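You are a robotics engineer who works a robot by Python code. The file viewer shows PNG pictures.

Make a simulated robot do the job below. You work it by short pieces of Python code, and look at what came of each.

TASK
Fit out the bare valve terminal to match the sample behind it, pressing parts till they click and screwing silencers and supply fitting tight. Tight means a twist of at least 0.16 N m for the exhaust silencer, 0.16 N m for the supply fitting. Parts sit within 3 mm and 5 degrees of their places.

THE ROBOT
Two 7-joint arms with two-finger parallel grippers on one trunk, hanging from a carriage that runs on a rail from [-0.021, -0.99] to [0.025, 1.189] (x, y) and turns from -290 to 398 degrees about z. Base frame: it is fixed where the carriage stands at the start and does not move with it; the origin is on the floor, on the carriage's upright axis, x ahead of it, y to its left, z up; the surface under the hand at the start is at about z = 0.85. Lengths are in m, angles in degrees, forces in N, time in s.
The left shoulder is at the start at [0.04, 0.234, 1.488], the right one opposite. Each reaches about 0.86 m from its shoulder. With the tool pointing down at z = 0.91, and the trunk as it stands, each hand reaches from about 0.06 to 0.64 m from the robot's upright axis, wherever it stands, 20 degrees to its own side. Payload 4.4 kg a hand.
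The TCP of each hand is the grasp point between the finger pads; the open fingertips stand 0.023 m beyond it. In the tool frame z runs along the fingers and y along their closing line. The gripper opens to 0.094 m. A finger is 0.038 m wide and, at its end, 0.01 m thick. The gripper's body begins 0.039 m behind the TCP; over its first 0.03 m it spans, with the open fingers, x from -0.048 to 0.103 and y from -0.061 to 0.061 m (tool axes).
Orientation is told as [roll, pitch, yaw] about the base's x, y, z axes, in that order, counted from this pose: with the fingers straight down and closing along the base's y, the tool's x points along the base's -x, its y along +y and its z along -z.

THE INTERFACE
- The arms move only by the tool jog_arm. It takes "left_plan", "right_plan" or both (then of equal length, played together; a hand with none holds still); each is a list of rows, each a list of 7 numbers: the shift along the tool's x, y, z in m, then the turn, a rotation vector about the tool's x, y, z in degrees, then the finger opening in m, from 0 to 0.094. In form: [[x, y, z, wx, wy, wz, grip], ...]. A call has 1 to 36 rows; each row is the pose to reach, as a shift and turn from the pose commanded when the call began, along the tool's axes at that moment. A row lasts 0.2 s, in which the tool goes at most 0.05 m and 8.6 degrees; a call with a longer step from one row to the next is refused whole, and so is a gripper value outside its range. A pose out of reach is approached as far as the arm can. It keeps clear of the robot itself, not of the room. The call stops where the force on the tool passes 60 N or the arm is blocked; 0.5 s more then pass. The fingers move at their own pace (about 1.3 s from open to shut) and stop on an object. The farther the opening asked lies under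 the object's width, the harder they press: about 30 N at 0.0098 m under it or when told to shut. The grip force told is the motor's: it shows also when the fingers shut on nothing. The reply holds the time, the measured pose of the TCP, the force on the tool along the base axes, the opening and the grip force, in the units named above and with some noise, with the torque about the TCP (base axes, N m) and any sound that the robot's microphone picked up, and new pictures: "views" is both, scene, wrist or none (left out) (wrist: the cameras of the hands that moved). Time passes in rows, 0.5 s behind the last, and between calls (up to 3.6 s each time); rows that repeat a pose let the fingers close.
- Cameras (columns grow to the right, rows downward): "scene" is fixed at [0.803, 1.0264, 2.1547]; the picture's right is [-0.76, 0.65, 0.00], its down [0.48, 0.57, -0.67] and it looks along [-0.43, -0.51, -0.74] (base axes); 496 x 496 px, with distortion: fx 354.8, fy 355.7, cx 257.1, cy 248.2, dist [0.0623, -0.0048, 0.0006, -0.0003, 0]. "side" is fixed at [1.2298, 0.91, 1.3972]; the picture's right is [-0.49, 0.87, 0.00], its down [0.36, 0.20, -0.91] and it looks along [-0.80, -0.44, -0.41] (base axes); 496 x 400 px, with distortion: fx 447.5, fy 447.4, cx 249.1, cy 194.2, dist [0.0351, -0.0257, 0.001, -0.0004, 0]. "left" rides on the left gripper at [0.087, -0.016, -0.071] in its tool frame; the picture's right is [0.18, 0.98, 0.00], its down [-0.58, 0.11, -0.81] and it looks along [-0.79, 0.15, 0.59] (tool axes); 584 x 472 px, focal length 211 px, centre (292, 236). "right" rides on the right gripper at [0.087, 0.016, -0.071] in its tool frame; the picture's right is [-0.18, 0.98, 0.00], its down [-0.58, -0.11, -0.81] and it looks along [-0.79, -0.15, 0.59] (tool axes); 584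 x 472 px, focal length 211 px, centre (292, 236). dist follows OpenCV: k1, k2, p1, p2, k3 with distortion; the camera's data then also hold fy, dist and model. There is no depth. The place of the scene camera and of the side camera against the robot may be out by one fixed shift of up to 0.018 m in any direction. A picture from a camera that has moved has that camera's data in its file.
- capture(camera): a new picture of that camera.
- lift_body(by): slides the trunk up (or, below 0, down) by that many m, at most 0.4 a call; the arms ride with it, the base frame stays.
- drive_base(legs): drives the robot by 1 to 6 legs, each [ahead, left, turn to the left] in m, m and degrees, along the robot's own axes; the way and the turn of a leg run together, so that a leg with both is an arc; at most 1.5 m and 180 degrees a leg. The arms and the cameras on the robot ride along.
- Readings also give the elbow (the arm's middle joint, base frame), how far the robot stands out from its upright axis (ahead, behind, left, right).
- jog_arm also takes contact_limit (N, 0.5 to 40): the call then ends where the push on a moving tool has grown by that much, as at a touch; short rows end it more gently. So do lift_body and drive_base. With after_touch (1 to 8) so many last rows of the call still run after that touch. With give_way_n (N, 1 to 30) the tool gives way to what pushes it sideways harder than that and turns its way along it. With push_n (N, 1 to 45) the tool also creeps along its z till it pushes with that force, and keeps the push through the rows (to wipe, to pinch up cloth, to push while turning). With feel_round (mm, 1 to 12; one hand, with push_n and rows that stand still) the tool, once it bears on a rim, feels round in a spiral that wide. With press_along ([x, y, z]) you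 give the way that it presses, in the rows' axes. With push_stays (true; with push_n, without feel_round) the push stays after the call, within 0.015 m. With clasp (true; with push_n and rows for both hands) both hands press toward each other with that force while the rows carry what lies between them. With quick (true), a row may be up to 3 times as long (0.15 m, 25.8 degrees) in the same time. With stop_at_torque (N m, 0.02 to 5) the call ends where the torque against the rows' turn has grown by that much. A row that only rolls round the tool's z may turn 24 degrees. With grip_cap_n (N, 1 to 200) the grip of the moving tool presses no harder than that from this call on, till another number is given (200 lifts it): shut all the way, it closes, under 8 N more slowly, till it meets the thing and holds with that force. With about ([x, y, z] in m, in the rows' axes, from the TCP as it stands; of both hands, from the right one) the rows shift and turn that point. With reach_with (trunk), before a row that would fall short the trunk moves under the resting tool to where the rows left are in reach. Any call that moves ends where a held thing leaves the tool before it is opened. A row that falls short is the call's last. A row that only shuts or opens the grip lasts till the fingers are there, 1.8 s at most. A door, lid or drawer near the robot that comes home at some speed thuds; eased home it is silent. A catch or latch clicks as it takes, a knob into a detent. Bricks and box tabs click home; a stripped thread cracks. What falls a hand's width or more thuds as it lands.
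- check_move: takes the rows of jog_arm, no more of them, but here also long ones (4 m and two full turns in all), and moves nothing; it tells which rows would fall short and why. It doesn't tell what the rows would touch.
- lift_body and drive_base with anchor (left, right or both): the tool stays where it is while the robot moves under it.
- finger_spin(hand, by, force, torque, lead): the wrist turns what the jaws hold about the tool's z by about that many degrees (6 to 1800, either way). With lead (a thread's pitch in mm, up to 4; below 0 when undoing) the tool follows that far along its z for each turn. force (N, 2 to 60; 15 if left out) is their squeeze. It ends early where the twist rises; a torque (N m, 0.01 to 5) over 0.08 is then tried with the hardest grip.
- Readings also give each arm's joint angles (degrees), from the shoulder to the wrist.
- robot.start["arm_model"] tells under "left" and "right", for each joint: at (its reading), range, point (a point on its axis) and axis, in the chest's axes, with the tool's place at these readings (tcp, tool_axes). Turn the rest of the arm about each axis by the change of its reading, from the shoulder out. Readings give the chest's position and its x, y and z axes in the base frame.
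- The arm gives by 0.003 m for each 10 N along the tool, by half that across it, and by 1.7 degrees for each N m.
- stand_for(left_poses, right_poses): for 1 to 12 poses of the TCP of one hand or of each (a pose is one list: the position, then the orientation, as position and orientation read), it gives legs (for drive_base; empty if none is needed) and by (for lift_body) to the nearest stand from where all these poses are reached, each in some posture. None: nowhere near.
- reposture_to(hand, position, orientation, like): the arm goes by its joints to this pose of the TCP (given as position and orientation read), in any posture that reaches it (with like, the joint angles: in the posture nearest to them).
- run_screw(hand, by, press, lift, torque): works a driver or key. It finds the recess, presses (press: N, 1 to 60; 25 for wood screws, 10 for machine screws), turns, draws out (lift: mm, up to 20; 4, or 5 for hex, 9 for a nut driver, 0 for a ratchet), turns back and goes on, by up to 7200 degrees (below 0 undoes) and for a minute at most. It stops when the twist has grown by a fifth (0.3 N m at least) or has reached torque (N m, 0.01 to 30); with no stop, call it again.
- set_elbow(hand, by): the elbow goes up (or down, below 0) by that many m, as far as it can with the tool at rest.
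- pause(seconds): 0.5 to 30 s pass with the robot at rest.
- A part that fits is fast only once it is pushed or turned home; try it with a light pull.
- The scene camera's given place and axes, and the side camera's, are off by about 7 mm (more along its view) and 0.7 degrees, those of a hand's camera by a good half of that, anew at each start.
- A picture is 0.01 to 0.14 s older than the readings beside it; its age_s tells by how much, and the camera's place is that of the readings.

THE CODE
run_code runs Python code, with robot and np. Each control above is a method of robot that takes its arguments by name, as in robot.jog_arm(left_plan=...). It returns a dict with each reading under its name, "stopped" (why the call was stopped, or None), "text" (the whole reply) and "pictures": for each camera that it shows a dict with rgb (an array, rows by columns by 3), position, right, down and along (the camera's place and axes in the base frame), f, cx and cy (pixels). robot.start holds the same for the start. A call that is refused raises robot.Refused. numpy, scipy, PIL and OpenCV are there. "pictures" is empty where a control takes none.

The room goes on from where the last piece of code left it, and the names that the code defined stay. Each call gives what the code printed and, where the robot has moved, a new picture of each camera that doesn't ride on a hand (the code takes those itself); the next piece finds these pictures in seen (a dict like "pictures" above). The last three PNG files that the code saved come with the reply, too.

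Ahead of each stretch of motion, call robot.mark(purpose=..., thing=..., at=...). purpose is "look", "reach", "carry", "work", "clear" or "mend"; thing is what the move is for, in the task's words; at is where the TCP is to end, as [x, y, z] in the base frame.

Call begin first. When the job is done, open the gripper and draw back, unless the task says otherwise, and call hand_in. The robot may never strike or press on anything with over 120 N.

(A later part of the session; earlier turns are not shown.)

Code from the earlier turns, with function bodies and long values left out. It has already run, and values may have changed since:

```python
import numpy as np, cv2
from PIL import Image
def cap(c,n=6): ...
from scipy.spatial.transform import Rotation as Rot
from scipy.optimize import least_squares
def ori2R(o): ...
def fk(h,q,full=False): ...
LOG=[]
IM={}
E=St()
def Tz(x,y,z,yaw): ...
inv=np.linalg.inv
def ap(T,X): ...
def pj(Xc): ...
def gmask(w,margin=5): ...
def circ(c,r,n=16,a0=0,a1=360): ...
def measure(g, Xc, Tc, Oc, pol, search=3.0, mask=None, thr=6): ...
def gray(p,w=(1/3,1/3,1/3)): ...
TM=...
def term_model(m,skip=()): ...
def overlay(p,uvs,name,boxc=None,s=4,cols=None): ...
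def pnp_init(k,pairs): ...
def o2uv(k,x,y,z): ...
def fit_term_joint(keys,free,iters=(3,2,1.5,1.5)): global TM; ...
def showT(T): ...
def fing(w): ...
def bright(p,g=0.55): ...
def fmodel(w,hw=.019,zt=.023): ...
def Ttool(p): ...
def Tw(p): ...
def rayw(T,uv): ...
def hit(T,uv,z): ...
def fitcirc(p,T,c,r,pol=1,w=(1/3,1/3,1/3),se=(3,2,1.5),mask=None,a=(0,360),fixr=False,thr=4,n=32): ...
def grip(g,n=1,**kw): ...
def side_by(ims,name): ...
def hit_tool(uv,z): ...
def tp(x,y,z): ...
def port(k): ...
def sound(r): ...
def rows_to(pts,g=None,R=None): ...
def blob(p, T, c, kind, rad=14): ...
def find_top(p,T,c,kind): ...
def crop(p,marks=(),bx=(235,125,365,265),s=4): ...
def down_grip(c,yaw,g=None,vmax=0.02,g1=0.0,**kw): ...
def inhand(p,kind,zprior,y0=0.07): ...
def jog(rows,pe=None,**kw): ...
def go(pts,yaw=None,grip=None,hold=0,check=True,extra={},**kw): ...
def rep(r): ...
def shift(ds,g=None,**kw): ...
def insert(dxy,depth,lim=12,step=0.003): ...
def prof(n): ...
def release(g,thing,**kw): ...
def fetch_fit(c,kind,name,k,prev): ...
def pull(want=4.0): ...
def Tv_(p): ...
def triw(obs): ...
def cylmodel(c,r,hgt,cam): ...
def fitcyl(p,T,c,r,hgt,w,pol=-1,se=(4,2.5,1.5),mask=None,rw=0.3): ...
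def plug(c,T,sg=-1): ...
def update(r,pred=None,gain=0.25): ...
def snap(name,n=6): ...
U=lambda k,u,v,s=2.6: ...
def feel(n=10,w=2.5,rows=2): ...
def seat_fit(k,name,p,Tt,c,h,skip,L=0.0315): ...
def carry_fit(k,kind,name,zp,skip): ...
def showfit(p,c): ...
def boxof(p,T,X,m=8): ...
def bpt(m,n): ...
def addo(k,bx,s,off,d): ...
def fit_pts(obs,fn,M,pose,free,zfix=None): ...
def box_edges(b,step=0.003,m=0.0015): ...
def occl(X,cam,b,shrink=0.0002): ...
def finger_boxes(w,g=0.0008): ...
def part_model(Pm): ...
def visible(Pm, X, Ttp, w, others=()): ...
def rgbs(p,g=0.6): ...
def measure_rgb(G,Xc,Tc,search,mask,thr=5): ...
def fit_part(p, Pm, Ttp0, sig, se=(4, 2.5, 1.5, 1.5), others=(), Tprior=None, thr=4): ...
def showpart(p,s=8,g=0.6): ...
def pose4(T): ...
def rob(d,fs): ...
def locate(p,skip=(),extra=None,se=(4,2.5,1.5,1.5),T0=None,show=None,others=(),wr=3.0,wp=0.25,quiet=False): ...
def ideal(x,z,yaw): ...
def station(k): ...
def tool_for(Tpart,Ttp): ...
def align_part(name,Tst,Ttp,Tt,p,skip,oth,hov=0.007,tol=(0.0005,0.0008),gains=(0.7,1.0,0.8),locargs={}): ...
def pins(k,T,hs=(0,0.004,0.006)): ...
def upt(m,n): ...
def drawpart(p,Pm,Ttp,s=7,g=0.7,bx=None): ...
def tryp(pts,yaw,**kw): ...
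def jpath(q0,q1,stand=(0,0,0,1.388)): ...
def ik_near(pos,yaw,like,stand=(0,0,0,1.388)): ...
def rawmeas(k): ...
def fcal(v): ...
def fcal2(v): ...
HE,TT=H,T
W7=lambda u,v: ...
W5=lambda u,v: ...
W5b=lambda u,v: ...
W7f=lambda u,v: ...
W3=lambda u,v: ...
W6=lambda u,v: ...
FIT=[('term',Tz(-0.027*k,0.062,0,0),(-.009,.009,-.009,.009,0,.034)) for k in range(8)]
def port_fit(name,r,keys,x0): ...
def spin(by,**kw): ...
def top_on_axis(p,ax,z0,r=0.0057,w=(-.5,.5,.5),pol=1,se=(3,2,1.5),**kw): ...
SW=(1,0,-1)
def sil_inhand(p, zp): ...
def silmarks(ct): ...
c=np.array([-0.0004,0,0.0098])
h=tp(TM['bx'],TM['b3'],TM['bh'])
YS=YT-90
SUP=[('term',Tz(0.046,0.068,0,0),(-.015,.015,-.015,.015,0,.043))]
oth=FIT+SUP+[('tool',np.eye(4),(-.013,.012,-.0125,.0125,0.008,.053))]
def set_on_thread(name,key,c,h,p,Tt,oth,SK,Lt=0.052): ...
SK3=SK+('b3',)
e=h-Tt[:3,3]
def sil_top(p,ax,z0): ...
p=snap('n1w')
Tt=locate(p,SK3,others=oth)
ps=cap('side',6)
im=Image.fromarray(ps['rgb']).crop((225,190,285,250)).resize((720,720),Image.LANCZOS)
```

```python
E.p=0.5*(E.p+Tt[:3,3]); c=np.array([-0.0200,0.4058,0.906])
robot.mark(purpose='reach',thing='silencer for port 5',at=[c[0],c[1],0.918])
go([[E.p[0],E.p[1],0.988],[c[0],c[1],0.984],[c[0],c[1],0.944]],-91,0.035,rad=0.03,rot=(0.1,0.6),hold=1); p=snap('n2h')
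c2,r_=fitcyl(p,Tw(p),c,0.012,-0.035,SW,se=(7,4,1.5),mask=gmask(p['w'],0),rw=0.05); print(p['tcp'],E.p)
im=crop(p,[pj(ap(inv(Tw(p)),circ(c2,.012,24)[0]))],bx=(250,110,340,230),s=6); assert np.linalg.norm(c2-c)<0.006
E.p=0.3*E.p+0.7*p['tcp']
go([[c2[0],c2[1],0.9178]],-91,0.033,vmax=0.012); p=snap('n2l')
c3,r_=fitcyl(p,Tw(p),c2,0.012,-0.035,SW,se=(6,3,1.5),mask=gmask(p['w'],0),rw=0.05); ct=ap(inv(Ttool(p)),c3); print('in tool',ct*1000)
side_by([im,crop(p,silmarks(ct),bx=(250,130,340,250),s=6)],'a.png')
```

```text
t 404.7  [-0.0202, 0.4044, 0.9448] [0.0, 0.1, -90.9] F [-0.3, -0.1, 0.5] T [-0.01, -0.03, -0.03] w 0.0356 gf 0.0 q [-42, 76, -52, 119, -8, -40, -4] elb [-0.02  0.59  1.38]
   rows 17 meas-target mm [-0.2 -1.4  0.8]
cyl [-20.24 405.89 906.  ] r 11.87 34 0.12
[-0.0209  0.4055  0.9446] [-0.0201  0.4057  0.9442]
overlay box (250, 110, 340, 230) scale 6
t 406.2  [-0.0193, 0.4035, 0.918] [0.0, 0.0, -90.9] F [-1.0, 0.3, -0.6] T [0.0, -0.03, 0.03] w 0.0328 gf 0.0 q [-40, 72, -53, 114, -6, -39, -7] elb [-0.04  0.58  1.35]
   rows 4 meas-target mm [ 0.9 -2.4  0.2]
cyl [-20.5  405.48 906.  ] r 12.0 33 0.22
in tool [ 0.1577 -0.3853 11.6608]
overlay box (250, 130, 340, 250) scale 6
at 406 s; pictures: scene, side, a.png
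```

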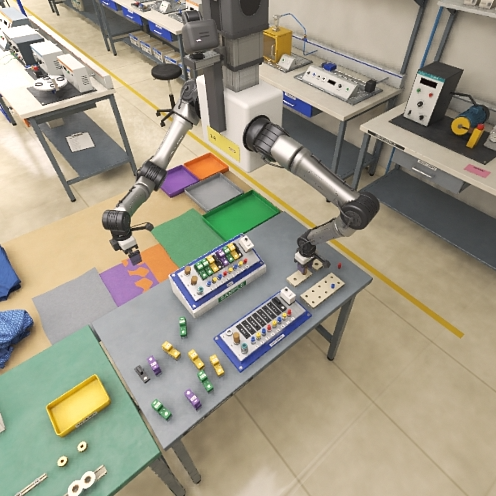

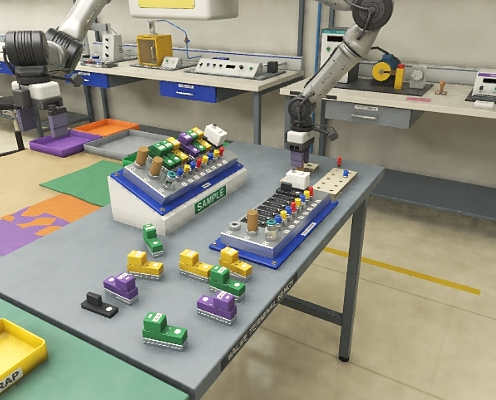

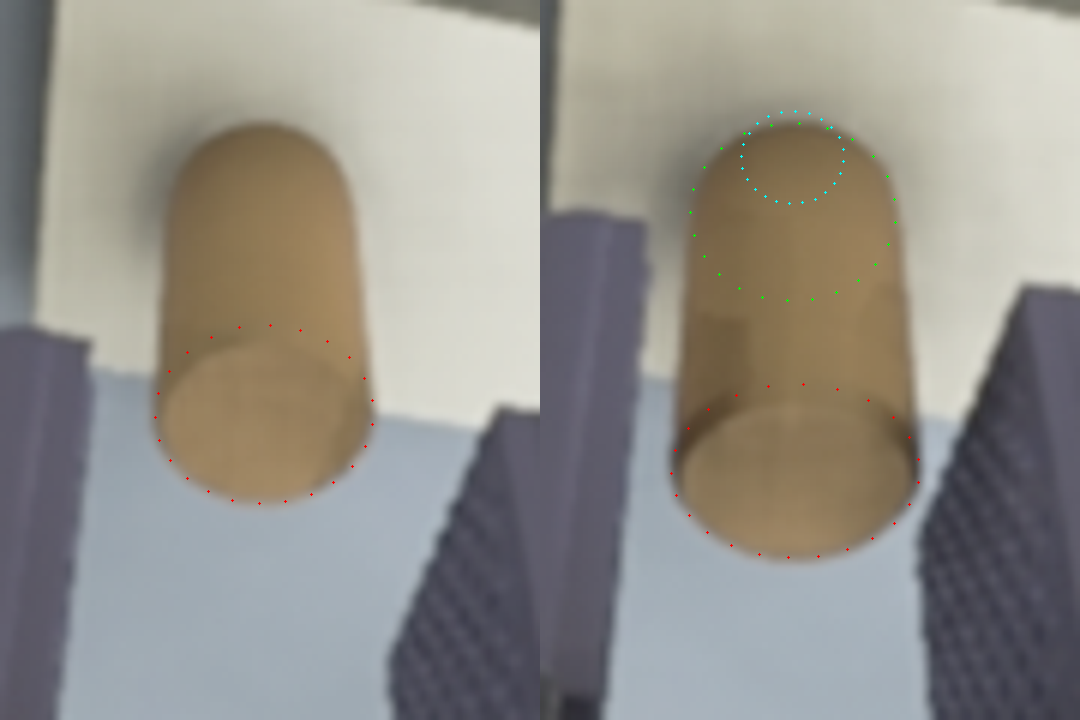

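```python
r=jog([[0,0,0,0,0,0,0.0]],E.p.copy()); assert 0.022<r['left_grip_width']<0.026
c=ct*[1,0,1]; p=snap('n2c'); im=crop(p,silmarks(c),bx=(250,120,340,240),s=6)
h=tp(46.3,TM['b5']+0.2,TM['bh']); q=h-ori2R([0,0,YS])@c*[1,1,0]
robot.mark(purpose='carry',thing='silencer to port 5',at=[h[0],h[1],0.961])
go([[E.p[0],E.p[1],0.997],[0.22,0.41,1.0],[q[0],q[1],1.0],[q[0],q[1],0.975]],YS,rad=0.035,hold=1); p=snap('n2s')
SIL3=[('term',Tz(0.046,0.020,0,0),(-.012,.012,-.012,.012,0,.054))]
oth=FIT+SUP+SIL3+[('tool',np.eye(4),(-.013,.012,-.0125,.0125,0.008,.055))]; SK5=SK3+('b5',)
Tt=locate(p,SK5,others=oth)
p,Tt=set_on_thread('silencer 5','n2',c,h,p,Tt,oth,SK5)
side_by([im,crop(IM['n2s'],silmarks(c)+[pj(ap(inv(Tv_(IM['n2s'])),circ(h,.0069,24)[0]))],bx=(250,120,340,240),s=6),crop(p,silmarks(c),bx=(250,120,340,240),s=6)],'a.png')
```

```text
t 407.0  [-0.0192, 0.4036, 0.9179] [0.1, 0.0, -90.9] F [0.6, -1.0, 0.1] T [0.0, -0.01, 0.0] w 0.0239 gf 29.7 q [-40, 72, -53, 114, -6, -39, -7] elb [-0.04  0.58  1.35]
    {'left_mean force': [-0.07, -0.1, 0.11]}
overlay box (250, 120, 340, 240) scale 6
t 410.7  [0.4343, 0.4356, 0.9741] [0.0, 0.0, -90.9] F [-1.3, 0.3, -0.2] T [0.03, 0.02, 0.04] w 0.0235 gf 29.8 q [18, 52, -40, 86, 54, -73, -71] elb [0.14 0.52 1.25]
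   rows 17 meas-target mm [ 0.5 -1.  -0.9]
locate n 243 med 0.132 bias -0.34 tcp vis [434.24 437.22 974.62] [ -0.09  -0.   -90.94] vis-read [0.1 0.2 0.5] [-0.02 -0.07 -0.05]
tip-hole [0.37 0.66 9.83]
t 411.5  [0.435, 0.4361, 0.9696] [0.0, 0.0, -90.9] F [0.1, 0.0, -0.1] T [-0.03, -0.03, 0.0] w 0.0235 gf 30.5 q [18, 52, -40, 85, 54, -73, -71] elb [0.14 0.52 1.25]
locate n 241 med 0.126 bias -0.33 tcp vis [434.37 436.93 970.11] [ -0.12  -0.04 -90.91] vis-read [-0.  -0.3  0.8] [-0.01 -0.07 -0.  ]
tip-hole [0.46 0.32 5.33]
tip-hole [0.46 0.32 5.33]
t 413.5 STOP stopped in row 8 (left hand): the force on the tool changed by as much as was asked; the commanded pose now lies on the row's line, as far along as the tool got [0.4335, 0.4357, 0.9609] [0.1, -0.1, -91.0] F [2.7, -2.1, 0.2] T [0.0, 0.01, 0.02] w 0.0235 gf 29.9 q [18, 51, -40, 83, 53, -72, -72] elb [0.14 0.51 1.24]
    {'stopped in row 8 (left hand)': "the force on the tool changed by as much as was asked; the commanded pose now lies on the row's line, as far along as the tool got"}
locate n 233 med 0.131 bias -0.34 tcp vis [433.82 436.33 960.62] [  0.05  -0.21 -90.9 ] vis-read [ 0.6 -0.1  0.2] [-0.01 -0.08  0.05]
top in terminal [ 46.3693 -28.0744  58.6355] tcp [ 46.3588 -28.1899  70.2969]
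overlay box (250, 120, 340, 240) scale 6
overlay box (250, 120, 340, 240) scale 6
at 413 s; pictures: scene, side, a.png
```

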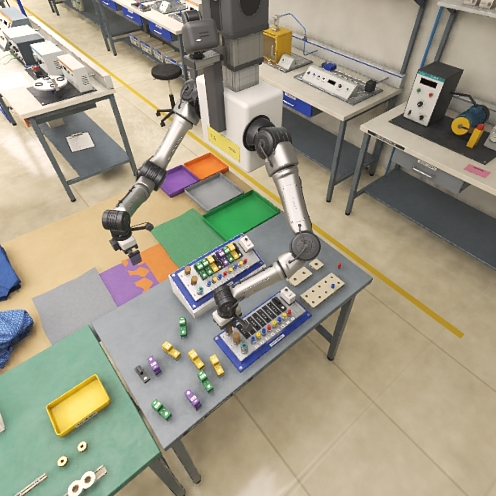

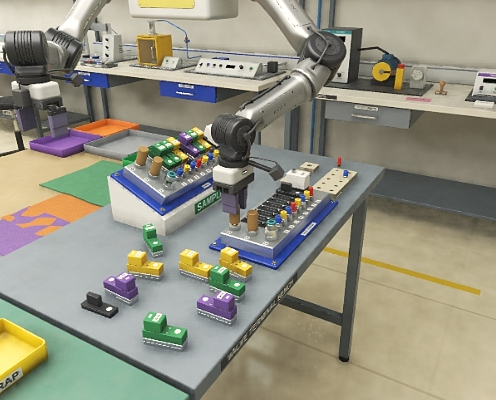

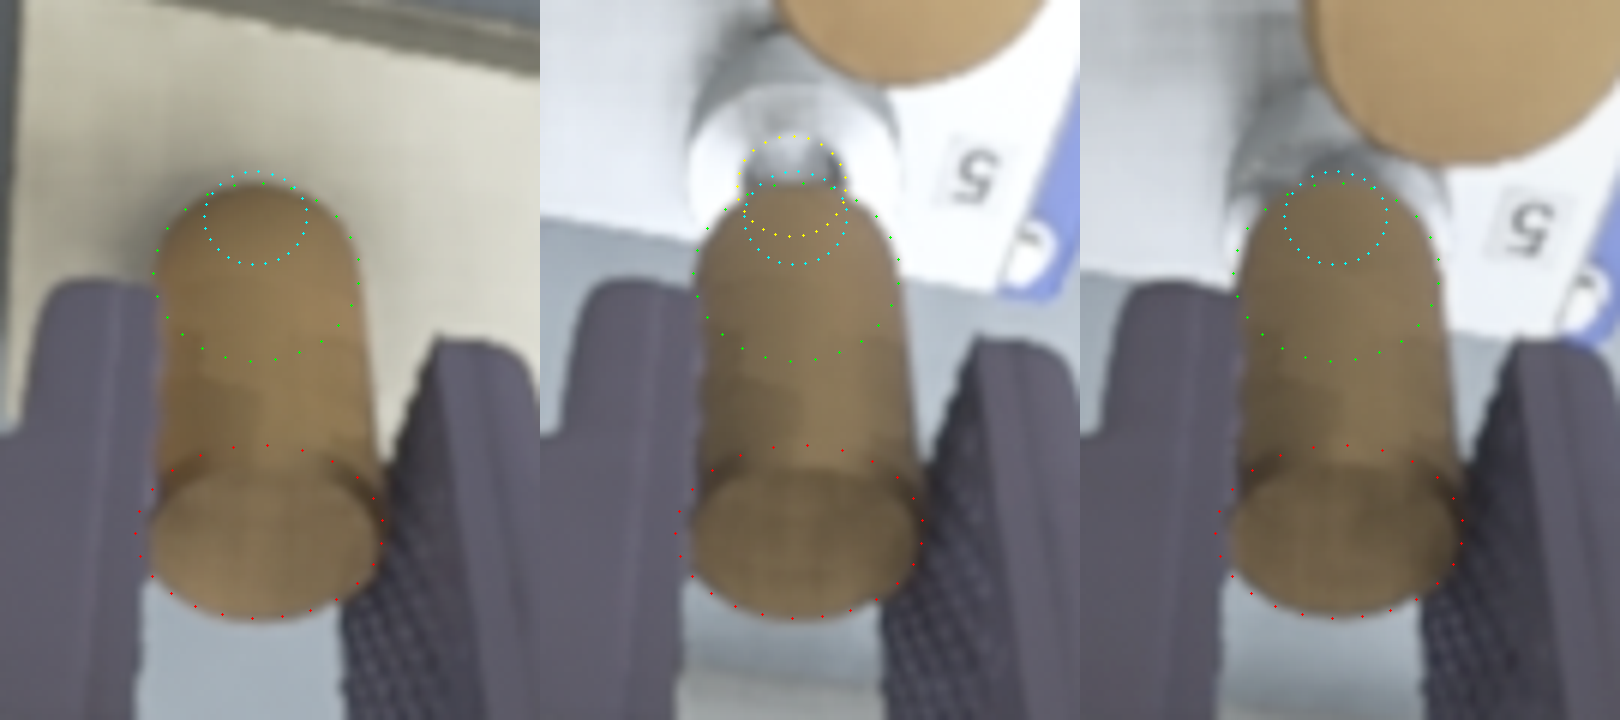

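```python
robot.mark(purpose='work',thing='screw silencer 5 tight',at=[h[0],h[1],0.955])
GC,GO=0.0198,0.030
def stroke_rows(a0,a1,back,z0,feed):
    # roll from a0 to a1 (degrees about tool z, from the call's start) shut, open, roll back to 'back' while sinking, shut
    rows=[]; n=int(np.ceil((a1-a0)/23.9))
    for i in range(1,n+1): rows.append([0,0,z0,0,0,a0+(a1-a0)*i/n,GC])
    rows.append([0,0,z0,0,0,a1,GO]); m=int(np.ceil((a1-back)/23.9))
    for i in range(1,m+1): rows.append([0,0,z0,0,0,a1+(back-a1)*i/m,GO])
    rows.append([0,0,z0+feed,0,0,back,GO]); rows.append([0,0,z0+feed,0,0,back,GC])
    return [[float(v) for v in r] for r in rows]
E.contact=True
rows=[[0,0,0.001,0,0,0,0.0],[0,0,0.001,0,0,0,GC]]+stroke_rows(0,72,-94,0.001,0.0003)
print(robot.check_move(left_plan=rows)['text'])
r=jog(rows,E.p+E.R@[0,0,0.0013],stop_at_torque=0.1); p=snap('n2u'); Tt=locate(p,SK5,others=oth); print('tcp in terminal',ap(inv(TT),Tt[:3,3])*1000)
side_by([crop(p,bx=(240,120,350,250),s=6)],'a.png')
```

```text
every row is in reach
t 417.4  [0.4339, 0.4351, 0.9585] [-0.1, 0.2, 2.6] F [0.4, -0.8, 0.0] T [0.0, -0.02, 0.01] w 0.0238 gf 12.0 q [10, 42, -22, 83, 43, -80, 14] elb [0.12 0.47 1.2 ]
locate n 104 med 0.112 bias -0.45 tcp vis [432.95 436.33 958.47] [-0.11  0.14  2.67] vis-read [ 0.3  0.3 -0.6] [-0.01 -0.05  0.06]
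tcp in terminal [ 45.4834 -28.2095  68.1505]
overlay box (240, 120, 350, 250) scale 6
at 417 s; pictures: scene, side, a.png
```

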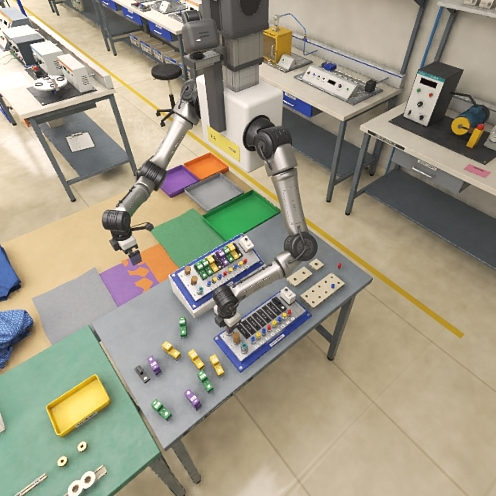

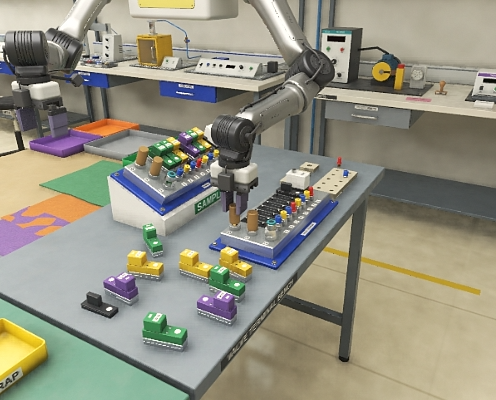

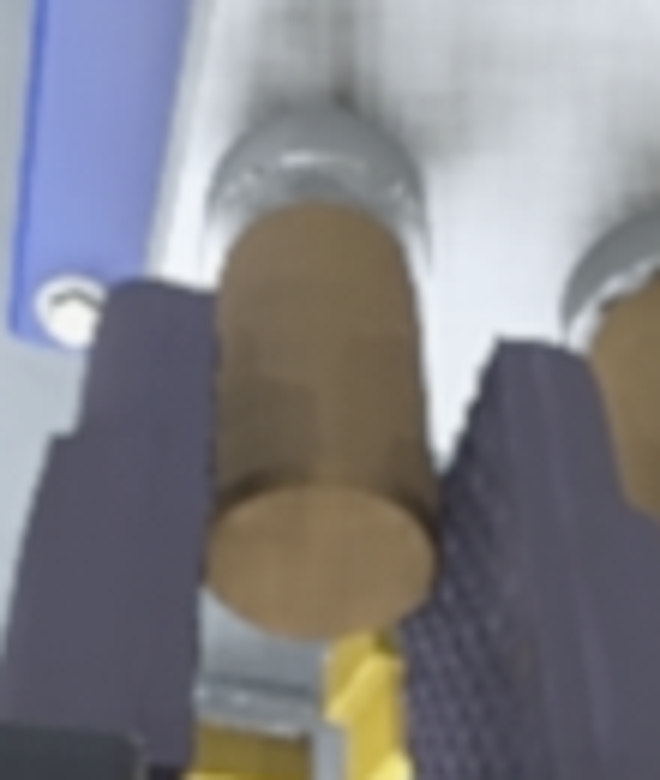

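```python
TURN=72
def two_strokes(feed,n=2):
    global TURN
    rows=[]
    for i in range(n): rows+=stroke_rows(0,166,0,feed*i,feed)
    assert len(rows)<=36,len(rows)
    R0_=E.R.copy(); r=jog(rows,E.p+E.R@[0,0,n*feed],stop_at_torque=0.1)
    if r['stopped']: E.R=ori2R(r['left_orientation'])
    else: TURN+=166*n
    return r
def sil_state(k):
    p=snap(k); Tt=locate(p,SK5,others=oth,quiet=True); print('turn',TURN,'tcp in terminal',ap(inv(TT),Tt[:3,3])*1000); sil_top(p,(45.95,-28.0),ap(inv(TT),Tt[:3,3])[2]*1000-10.5); return p
sil_top(p,(45.95,-28.0),58.5)
r=two_strokes(0.0002); p=sil_state('n2v')
if not r['stopped']: r=two_strokes(0.00069); p=sil_state('n2w')
```

```text
cyl [ 47.01 -27.47  58.5 ] r 11.26 13 0.09
top on axis [ 45.89 -27.78  59.58]
t 426.4  [0.4346, 0.4356, 0.9572] [0.0, 0.0, 3.1] F [0.4, -0.6, -0.5] T [-0.01, -0.02, 0.02] w 0.0242 gf 11.7 q [10, 42, -23, 83, 44, -80, 14] elb [0.12 0.48 1.2 ]
turn 404 tcp in terminal [ 47.0837 -28.1091  66.7124]
cyl [ 48.   -27.35  56.21] r 11.45 14 0.07
top on axis [ 45.93 -27.95  58.22]
t 435.4  [0.4333, 0.4353, 0.9574] [-0.2, 0.1, 3.1] F [-0.1, 0.3, 0.0] T [0.01, -0.02, 0.04] w 0.0241 gf 12.0 q [10, 43, -23, 83, 44, -79, 15] elb [0.12 0.48 1.2 ]
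turn 736 tcp in terminal [ 45.914  -28.1318  66.4818]
cyl [ 46.81 -27.79  55.98] r 11.39 14 0.08
top on axis [ 45.96 -28.03  56.81]
at 435 s; pictures: scene, side
```

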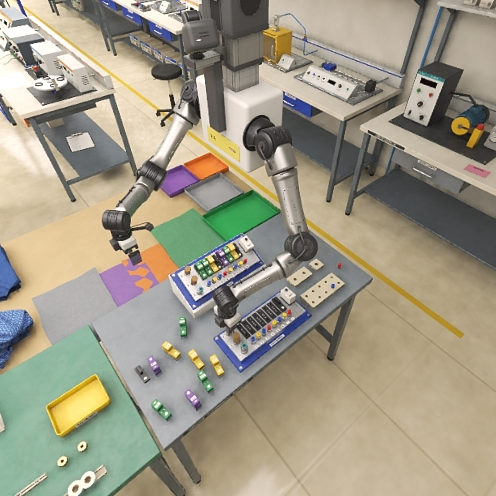

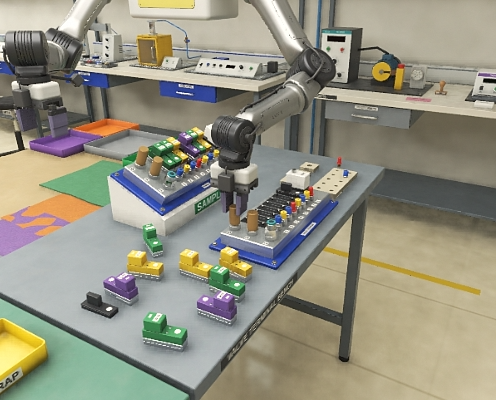

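```python
r=two_strokes(0.0005); p=sil_state('n2x')
if not r['stopped']: r=two_strokes(0.0006); p=sil_state('n2y')
side_by([crop(p,bx=(240,120,400,250),s=6)],'a.png')
```

```text
t 444.3  [0.4337, 0.4359, 0.9563] [-0.1, 0.0, 2.7] F [-0.3, 0.4, 0.3] T [0.01, -0.02, 0.03] w 0.0241 gf 12.5 q [11, 43, -24, 82, 45, -79, 15] elb [0.12 0.48 1.2 ]
turn 1068 tcp in terminal [ 46.5482 -28.2043  65.2531]
cyl [ 46.79 -27.82  54.75] r 11.4 14 0.03
top on axis [ 45.96 -28.05  55.56]
t 453.1  [0.4339, 0.4349, 0.9549] [0.1, 0.1, 3.0] F [1.7, 1.0, -0.2] T [0.04, -0.02, 0.04] w 0.0241 gf 12.1 q [11, 44, -25, 83, 45, -78, 16] elb [0.12 0.48 1.2 ]
turn 1400 tcp in terminal [ 45.7565 -28.2884  63.9558]
cyl [ 46.95 -27.66  53.46] r 11.37 14 0.08
top on axis [ 45.94 -27.95  54.44]
overlay box (240, 120, 400, 250) scale 6
at 453 s; pictures: scene, side, a.png
```

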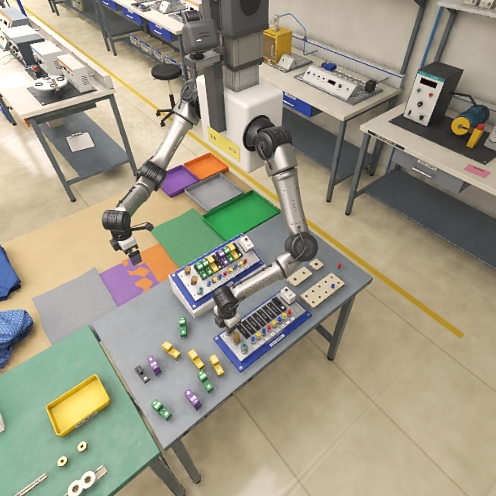

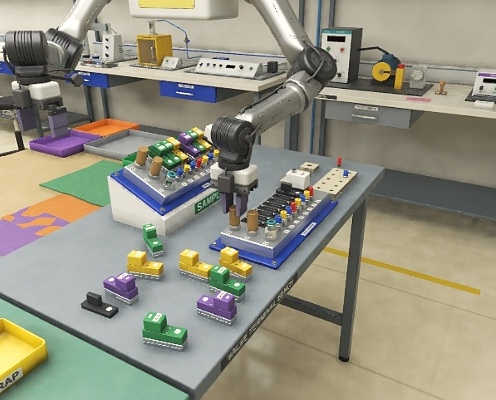

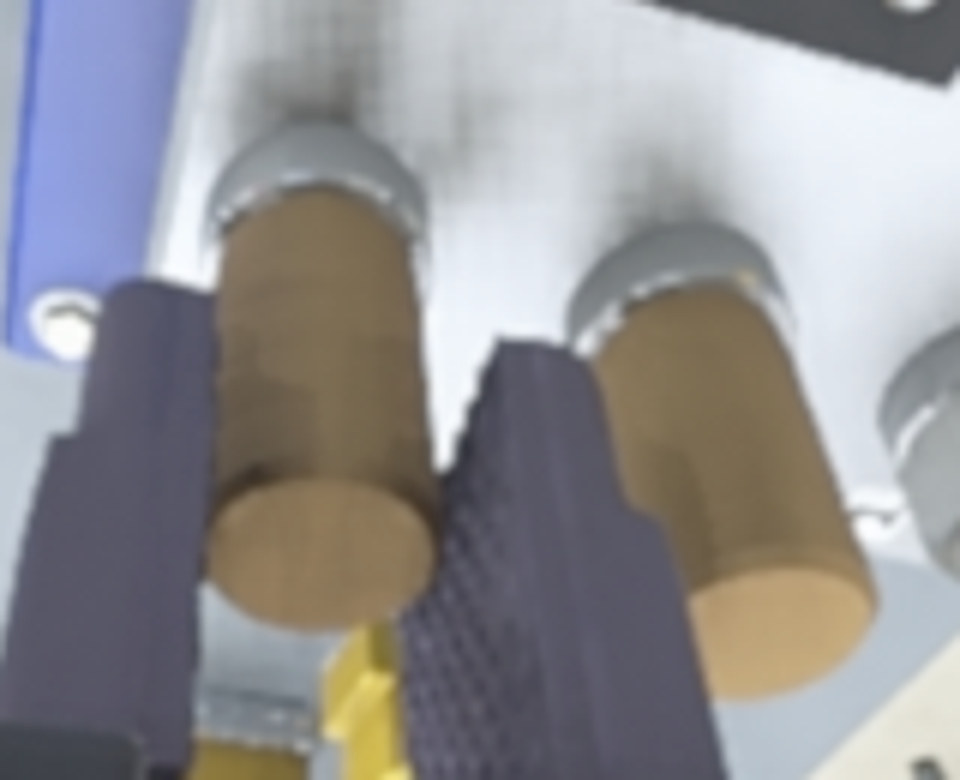

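```python
r=jog([[0,0,0,0,0,0,GO],[0,0,-0.003,0,0,0,GO]],E.p+E.R@[0,0,-0.003])
r=spin(150,force=15,lead=1.5,torque=0.23); E.contact=False
p=sil_state('n2z')
side_by([crop(p,bx=(200,100,400,260),s=5)],'a.png')
```

```text
t 454.2  [0.4323, 0.4344, 0.9576] [0.1, 0.1, 3.0] F [-0.4, 0.5, -0.1] T [0.01, 0.01, 0.0] w 0.0302 gf 0.0 q [11, 44, -25, 83, 45, -79, 16] elb [0.12 0.48 1.2 ]
t 462.0  [0.4334, 0.4355, 0.9565] [-0.2, 0.0, -147.1] F [-0.6, -0.3, -1.5] T [-0.02, -0.02, 0.02] w 0.0382 gf 0.0 q [25, 54, -53, 83, 58, -66, -124] elb [0.16 0.53 1.27]
    {'left_mean force': [0.0, -0.06, -0.05], 'fingers rolled': 150.0, 'strokes': 2}
turn 1400 tcp in terminal [ 47.1892 -27.6049  66.8553]
cyl [ 49.31 -25.47  56.36] r 11.61 34 0.19
top on axis [ 46.39 -28.44  52.28]
overlay box (200, 100, 400, 260) scale 5
at 462 s; pictures: scene, side, a.png
```

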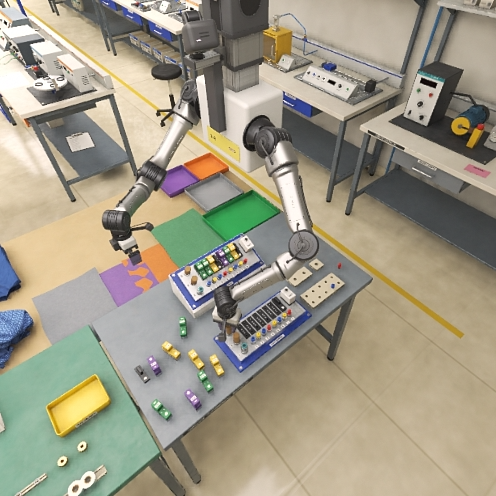

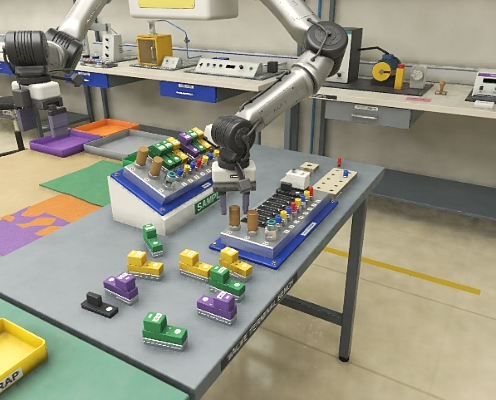

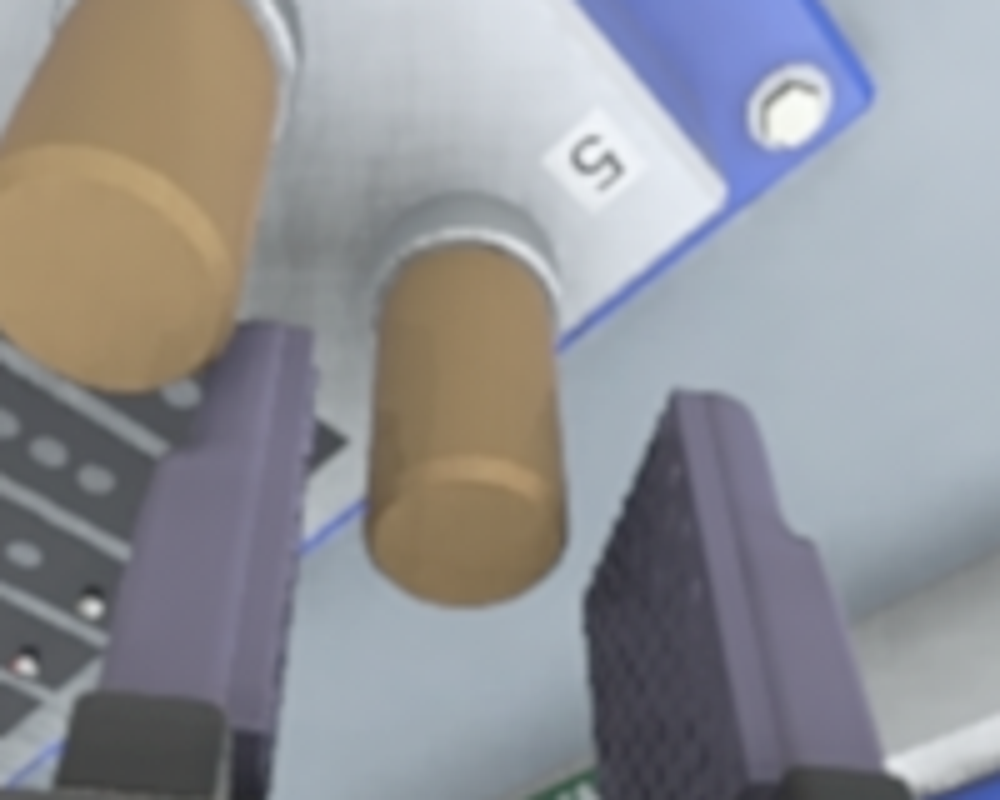

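```python
e=h-IM['n2z']['vis'][:3,3]; print(e*1000)
r=spin(400,force=15,lead=1.5,torque=0.23)
p=sil_state('n2zz')
side_by([crop(p,bx=(200,100,400,260),s=5)],'a.png')
```

```text
[ -0.893   -0.177  -56.0553]
t 501.8  [0.4356, 0.4347, 0.9561] [0.0, 0.7, -6.3] F [0.1, -0.4, -1.1] T [0.02, 0.0, -0.03] w 0.038 gf 0.0 q [13, 45, -29, 82, 47, -78, 8] elb [0.13 0.49 1.21]
    {'left_mean force': [0.15, -0.26, -0.17], 'fingers rolled': 400.0, 'strokes': 4}
turn 1400 tcp in terminal [ 47.6142 -28.2816  65.1776]
cyl [ 44.97 -28.38  54.68] r 11.5 34 0.16
top on axis [ 45.98 -28.26  53.66]
overlay box (200, 100, 400, 260) scale 5
at 502 s; pictures: scene, side, a.png
```

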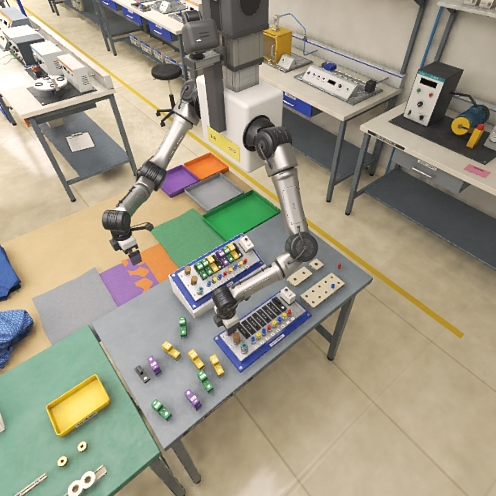

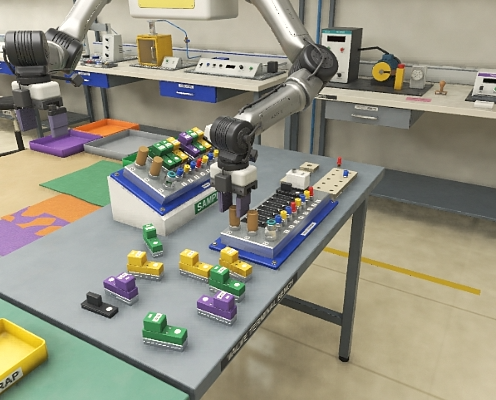

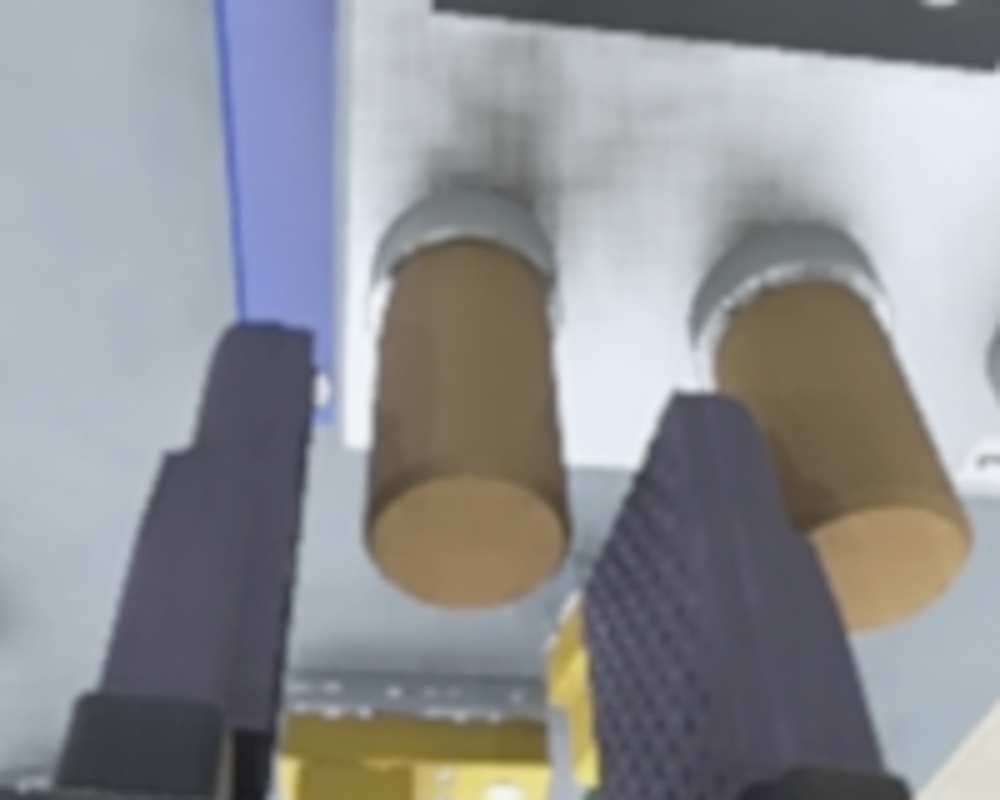

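```python
for k in('n2y','n2zz'):
    print(k); sil_top(IM[k],(45.95,19.9),53.5); sil_top(IM[k],(45.95,-28.0),53.5)
    for ax in((45.95,19.9),(45.95,-28.)): top_on_axis(IM[k],ax,54.5,0.0108,(1,0,0),-1,mask=gmask(IM[k]['w'],0),a=(110,250))
print([(r['time_s'],r.get('heard')) for r in LOG if r.get('heard')])
print(LOG[-1]['text'])
```

```text
n2y
cyl [46.68 18.   53.5 ] r 13.38 17 0.11
top on axis [47.17 18.39 53.02]
cyl [ 46.9  -27.67  53.5 ] r 11.37 14 0.08
top on axis [ 45.94 -27.95  54.44]
top on axis [46.   19.84 54.36] r 10.46 27 0.07
top on axis [ 46.09 -28.49  56.08] r 12.08 22 0.08
n2zz
cyl [46.48 18.04 53.5 ] r 13.31 16 0.08
top on axis [46.96 18.35 53.03]
cyl [ 46.13 -28.24  53.5 ] r 11.67 34 0.15
top on axis [ 45.98 -28.26  53.65]
top on axis [45.99 19.84 54.49] r 10.6 23 0.09
top on axis [ 45.98 -28.29  55.01] r 11.17 32 0.06
[(11.8, 'snap'), (24.0, 'snap'), (36.4, 'snap'), (37.3, 'pop'), (39.6, 'snap'), (57.0, 'snap'), (69.9, 'snap'), (82.3, 'snap'), (93.4, 'snap'), (106.1, 'snap'), (123.3, 'snap'), (138.7, 'snap')]
time_s: 501.8
left_position: [0.4356, 0.4347, 0.9561]
left_orientation: [0.0, 0.7, -6.3]
left_contact_force: [0.1, -0.4, -1.1]
left_mean force: [0.15, -0.26, -0.17]
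left_ft_torque: [0.02, 0.0, -0.03]
left_grip_width: 0.038
left_grasp_force: 0.0
left_joint angles: [13.0, 45.0, -28.6, 82.1, 47.1, -77.7, 7.8]
left_elbow: [0.129, 0.4885, 1.212]
right_position: [0.5783, 0.0159, 1.1219]
right_orientation: [0.1, 0.0, 0.0]
right_contact_force: [-0.4, 0.7, 0.4]
right_mean force: [0.24, 0.14, 0.09]
right_ft_torque: [0.0, 0.02, 0.06]
right_grip_width: 0.0939
right_grasp_force: 0.2
right_joint angles: [47.6, -3.0, -44.8, 65.5, 30.5, -102.7, 42.8]
right_elbow: [0.3295, -0.1948, 1.2419]
trunk travel left (down, up): [-0.611, 0.159]
robot x, y, heading: [0.0011, -0.0011, -0.1]
stands out: [0.633, 0.094, 0.569, 0.3]
chest position: [-0.0001, 0.0002, 1.4751]
chest axes: [[1.0, 0.0, 0.0], [0.0, 1.0, 0.0], [0.0, 0.0, 1.0]]
fingers rolled: 400.0
strokes: 4
at 502 s; pictures: none, as the robot has not moved
```

```python
def edge_z(p,ax,r,z0,far,w,pol,half=30,se=5):
    T=p['CT']; cam=inv(T)[:3,3]*1000; a=np.degrees(np.arctan2(cam[1]-ax[1],cam[0]-ax[0]))+(180 if far else 0); z=z0; g=gray(p,w)
    for s_ in(se,2,1.5):
        X,Tn,O=circ(np.array([*ax,z])/1000,r/1000,11,a-half,a+half); u,n,ok=measure(g,ap(T,X),Tn@T[:3,:3].T,O@T[:3,:3].T,np.full(11,pol),s_,gmask(p['w'],-0 ) if False else None,2)
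        z=least_squares(lambda v:((pj(ap(T,circ(np.array([*ax,v[0]])/1000,r/1000,11,a-half,a+half)[0]))-u)*n).sum(1)[ok],[z],loss='cauchy',f_scale=0.3).x[0]
    return round(z,2)
for k in('n2u','n2v','n2w','n2x','n2y','n2zz'):
    z0={'n2u':59.5,'n2v':58,'n2w':57,'n2x':55.5}.get(k,54.3)
    print(k,'s5 top',edge_z(IM[k],(45.95,-28.),12,z0,1,SW,-1),'bottom',edge_z(IM[k],(45.95,-28.),12,z0-42,0,SW,-1),'| s3 top',edge_z(IM[k],(45.95,19.9),12,53.5,1,SW,-1,half=15),'bottom',edge_z(IM[k],(45.95,19.9),12,11.5,0,SW,-1))
for k in('n1v','n1w'): print(k,'s3 top',edge_z(IM[k],(46.3,19.9),12,54,1,SW,-1),'bottom',edge_z(IM[k],(46.3,19.9),12,12,0,SW,-1))
```

```text
n2u s5 top 58.78 bottom 16.63 | s3 top 53.73 bottom 11.34
n2v s5 top 57.49 bottom 15.49 | s3 top 53.72 bottom 11.5
n2w s5 top 56.2 bottom 14.06 | s3 top 53.71 bottom 10.95
n2x s5 top 54.94 bottom 12.7 | s3 top 53.73 bottom 10.78
n2y s5 top 53.78 bottom 10.99 | s3 top 53.78 bottom 10.71
n2zz s5 top 53.49 bottom 9.92 | s3 top 53.72 bottom 11.37
n1v s3 top 54.36 bottom 11.57
n1w s3 top 53.17 bottom 9.15
at 502 s; pictures: none, as the robot has not moved
```

```python
Tt=IM['n2zz']['vis']; e=tp(45.95,-28.1,0)-Tt[:3,3]; d=E.R.T@np.array([e[0],e[1],-0.0015]); E.contact=True
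r=jog([[*map(float,d),0,0,0,0.034],[*map(float,d),0,0,0,0.0]],E.p+E.R@d)
r=jog([[0,0,0,0,0,1.0*i,0.0] for i in range(1,31)],E.p.copy(),stop_at_torque=0.22); print(r['text'][:330])
```

```text
t 502.7  [0.433, 0.4351, 0.9545] [0.1, 0.7, -6.3] F [0.0, 0.9, -0.2] T [0.04, -0.01, -0.04] w 0.0232 gf 30.2 q [13, 45, -29, 82, 47, -77, 8] elb [0.13 0.49 1.21]
t 503.6 STOP stopped in row 3 (left hand): the torque grew by the amount asked; the commanded pose is now the measured one [0.433, 0.4351, 0.9545] [0.0, 0.7, -7.0] F [-0.1, 1.3, 0.3] T [-0.04, -0.02, -0.15] w 0.0232 gf 30.1 q [13, 45, -29, 82, 47, -77, 7] elb [0.13 0.49 1.21]
    {'stopped in row 3 (left hand)': 'the torque grew by the amount asked; the commanded pose is now the measured one'}
   ORIENTATION off by 29.3
time_s: 503.6
left_position: [0.433, 0.4351, 0.9545]
left_orientation: [0.0, 0.7, -7.0]
left_contact_force: [-0.1, 1.3, 0.3]
left_ft_torque: [-0.04, -0.02, -0.15]
left_grip_width: 0.0232
left_grasp_force: 30.1
left_joint angles: [12.7, 45.1, -28.7, 82.0, 47.1, -77.2, 7.2]
left_elbow: [0.1251, 0.4889, 1.2148]
right_position: [0.5
at 504 s; pictures: scene, side
```

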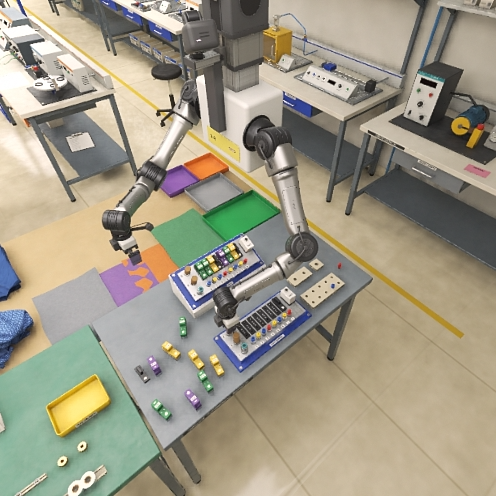

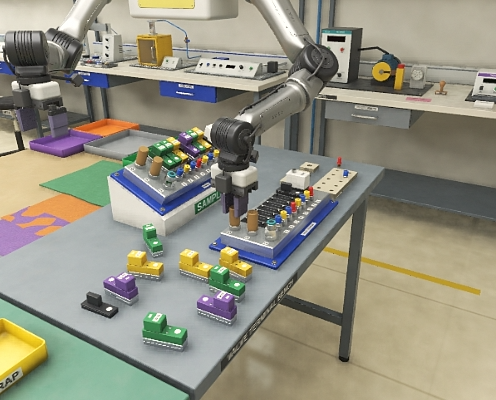

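```python
E.R=ori2R(LOG[-1]['left_orientation'])
r=jog([[0,0,0,0,0,a,0.0] for a in(0.5,1.0,1.5,2.0)],E.p.copy())
for i in range(2): r=rep(robot.pause(seconds=0.5))
```

```text
t 504.6  [0.4332, 0.4352, 0.9545] [-0.1, 0.9, -8.0] F [-1.9, -0.2, 3.8] T [0.0, 0.0, 0.27] w 0.0232 gf 30.2 q [13, 45, -29, 82, 47, -77, 6] elb [0.13 0.49 1.21]
t 505.1  [0.4332, 0.4352, 0.9545] [-0.1, 0.9, -8.0] F [-0.9, -0.7, 2.6] T [-0.01, 0.03, 0.24] w 0.0232 gf 30.0 q [13, 45, -29, 82, 47, -77, 6] elb [0.13 0.49 1.21]
    {'left_mean force': [-1.48, -0.99, 2.86]}
t 505.6  [0.4332, 0.4352, 0.9545] [-0.1, 0.9, -8.0] F [-1.6, -0.8, 3.3] T [-0.02, 0.02, 0.3] w 0.0232 gf 29.6 q [13, 45, -29, 82, 47, -77, 6] elb [0.13 0.49 1.21]
    {'left_mean force': [-1.37, -0.73, 2.68]}
at 506 s; pictures: scene, side
```

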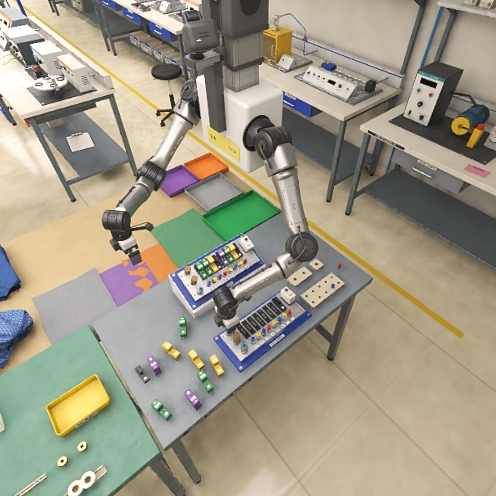

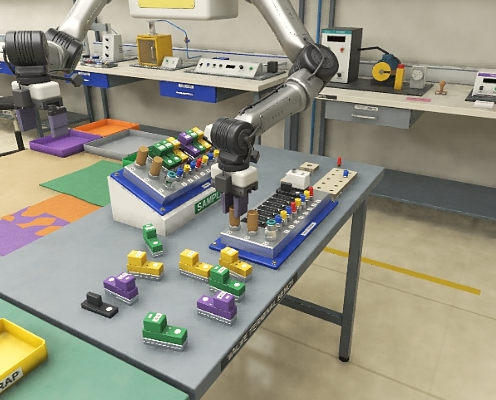

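```python
PS={'b2':([0.769,0.337,0.886],-91.5),'st4':([0.307,0.465,0.96],-91),'y3':([0.547,0.486,0.912],-188.7),'st7':([0.231,0.455,0.995],-181),'st7l':([0.231,0.455,0.95],-181),'g1':([0.553,0.272,0.912],-212),'st6':([0.258,0.455,0.995],-181),'p2':([0.68,0.56,0.912],2),'st5':([0.285,0.455,0.995],-181),'y2':([0.596,0.42,0.912],-181),'st3':([0.339,0.455,1.01],-181),'g3':([0.788,0.49,0.912],-168),'st1':([0.39,0.455,1.01],-181)}
def show2(stand,poses):
    print('stand',stand); Rb=Rot.from_euler('z',stand[2],degrees=True).as_matrix(); o=np.array([stand[0],stand[1],stand[3]]); q=np.array([13,45,-29,82,47,-77,6.])
    for n,(p_,yaw) in poses.items():
        q=ik_near(p_,yaw,0.6*q+0.4*np.array([10,55,-25,100,50,-75,q[6]]),stand); a,R,pts=fk('left',q,True)
        print(' ',n.ljust(5),np.round(q).astype(int),'err %.1f'%(np.linalg.norm(Rb@a+o-p_)*1000),'elbow',np.round(Rb@pts[3]+o,2))
show2((0.017,0.72,-100,1.36),PS); show2((0.017,0.75,-100,1.33),PS); show2((0.017,0.69,-97,1.37),PS)
```

```text
stand (0.017, 0.72, -100, 1.36)
  b2    [  1  62  -3  37  73 -67 -40] err 0.0 elbow [0.56 0.55 1.18]
  st4   [ -33   29    6  140   29 -104   28] err 0.0 elbow [0.45 0.75 1.07]
  y3    [-48 106 -36 112  23 -12  -9] err 0.0 elbow [0.59 0.5  1.4 ]
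  st7   [  1  58 -42 144  40 -96 -17] err 4.4 elbow [0.54 0.56 1.15]
  st7l  [ -2  57 -44 139  35 -90 -19] err 0.0 elbow [0.53 0.57 1.14]
  g1    [  -2   73  -25   85   73  -62 -110] err 0.0 elbow [0.58 0.56 1.23]
  st6   [ -19   47  -16  144   37 -103  -35] err 4.1 elbow [0.52 0.65 1.1 ]
  p2    [-26  20  69  93  32 -99  41] err 0.0 elbow [0.42 0.75 1.05]
  st5   [-22  58 -15 144  42 -93 -30] err 1.4 elbow [0.56 0.63 1.16]
  y2    [-48  53  28  98  61 -71 -91] err 0.0 elbow [0.57 0.72 1.2 ]
  st3   [ -36   46   12  144   44 -101  -51] err 0.0 elbow [0.53 0.72 1.13]
  g3    [ -40   52   42   61   67  -73 -119] err 0.0 elbow [0.56 0.7  1.18]
  st1   [ -38   35   26  140   44 -106  -69] err 0.0 elbow [0.49 0.76 1.11]
stand (0.017, 0.75, -100, 1.33)
  b2    [  8  63  -6  36  72 -71 -39] err 0.0 elbow [0.56 0.56 1.17]
  st4   [ -26   34    5  140   35 -109   33] err 0.0 elbow [0.47 0.74 1.04]
  y3    [-48 114 -36 113  22  -8  -2] err 0.0 elbow [0.57 0.5  1.4 ]
  st7   [ 10  60 -43 144  49 -98 -16] err 3.1 elbow [0.54 0.56 1.13]
  st7l  [  5  58 -44 139  42 -93 -19] err 0.0 elbow [0.54 0.57 1.12]
  g1    [   5   72  -26   83   74  -68 -111] err 0.0 elbow [0.58 0.57 1.2 ]
  st6   [  -9   51  -17  144   46 -106  -31] err 2.8 elbow [0.52 0.63 1.08]
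  p2    [ -23   22   69   95   31 -105   43] err 0.0 elbow [0.43 0.76 1.02]
  st5   [-15  58 -13 144  49 -99 -31] err 0.3 elbow [0.55 0.64 1.12]
  y2    [-42  54  30  99  61 -78 -91] err 0.0 elbow [0.57 0.74 1.16]
  st3   [ -28   49   12  143   51 -106  -48] err 0.0 elbow [0.54 0.71 1.1 ]
  g3    [ -38   54   44   63   65  -77 -116] err 0.0 elbow [0.57 0.72 1.16]
  st1   [ -32   41   26  139   51 -110  -64] err 0.0 elbow [0.51 0.74 1.08]
stand (0.017, 0.69, -97, 1.37)
  b2    [  0  61  -4  41  73 -66 -39] err 0.0 elbow [0.57 0.55 1.19]
  st4   [ -35   29    3  140   26 -102   26] err 0.0 elbow [0.44 0.76 1.08]
  y3    [-50 104 -33 112  26 -15 -15] err 0.0 elbow [0.6  0.51 1.4 ]
  st7   [ -4  53 -40 144  35 -99 -22] err 8.0 elbow [0.53 0.58 1.13]
  st7l  [ -6  53 -44 139  30 -92 -23] err 0.0 elbow [0.53 0.59 1.13]
  g1    [  -2   71  -26   87   70  -63 -109] err 0.0 elbow [0.59 0.56 1.23]
  st6   [ -21   42  -16  144   31 -105  -40] err 8.0 elbow [0.5  0.67 1.09]
  p2    [-24  18  69  93  30 -99  37] err 0.0 elbow [0.41 0.74 1.05]
  st5   [-22  56 -19 144  38 -94 -33] err 5.6 elbow [0.55 0.64 1.16]
  y2    [-47  54  25  99  60 -69 -91] err 0.0 elbow [0.57 0.72 1.21]
  st3   [-37  48   7 144  42 -97 -50] err 3.7 elbow [0.54 0.71 1.15]
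  g3    [ -39   52   39   62   68  -71 -119] err 0.0 elbow [0.57 0.7  1.19]
  st1   [ -39   34   23  141   42 -104  -70] err 0.0 elbow [0.48 0.76 1.12]
at 506 s; pictures: none, as the robot has not moved
```

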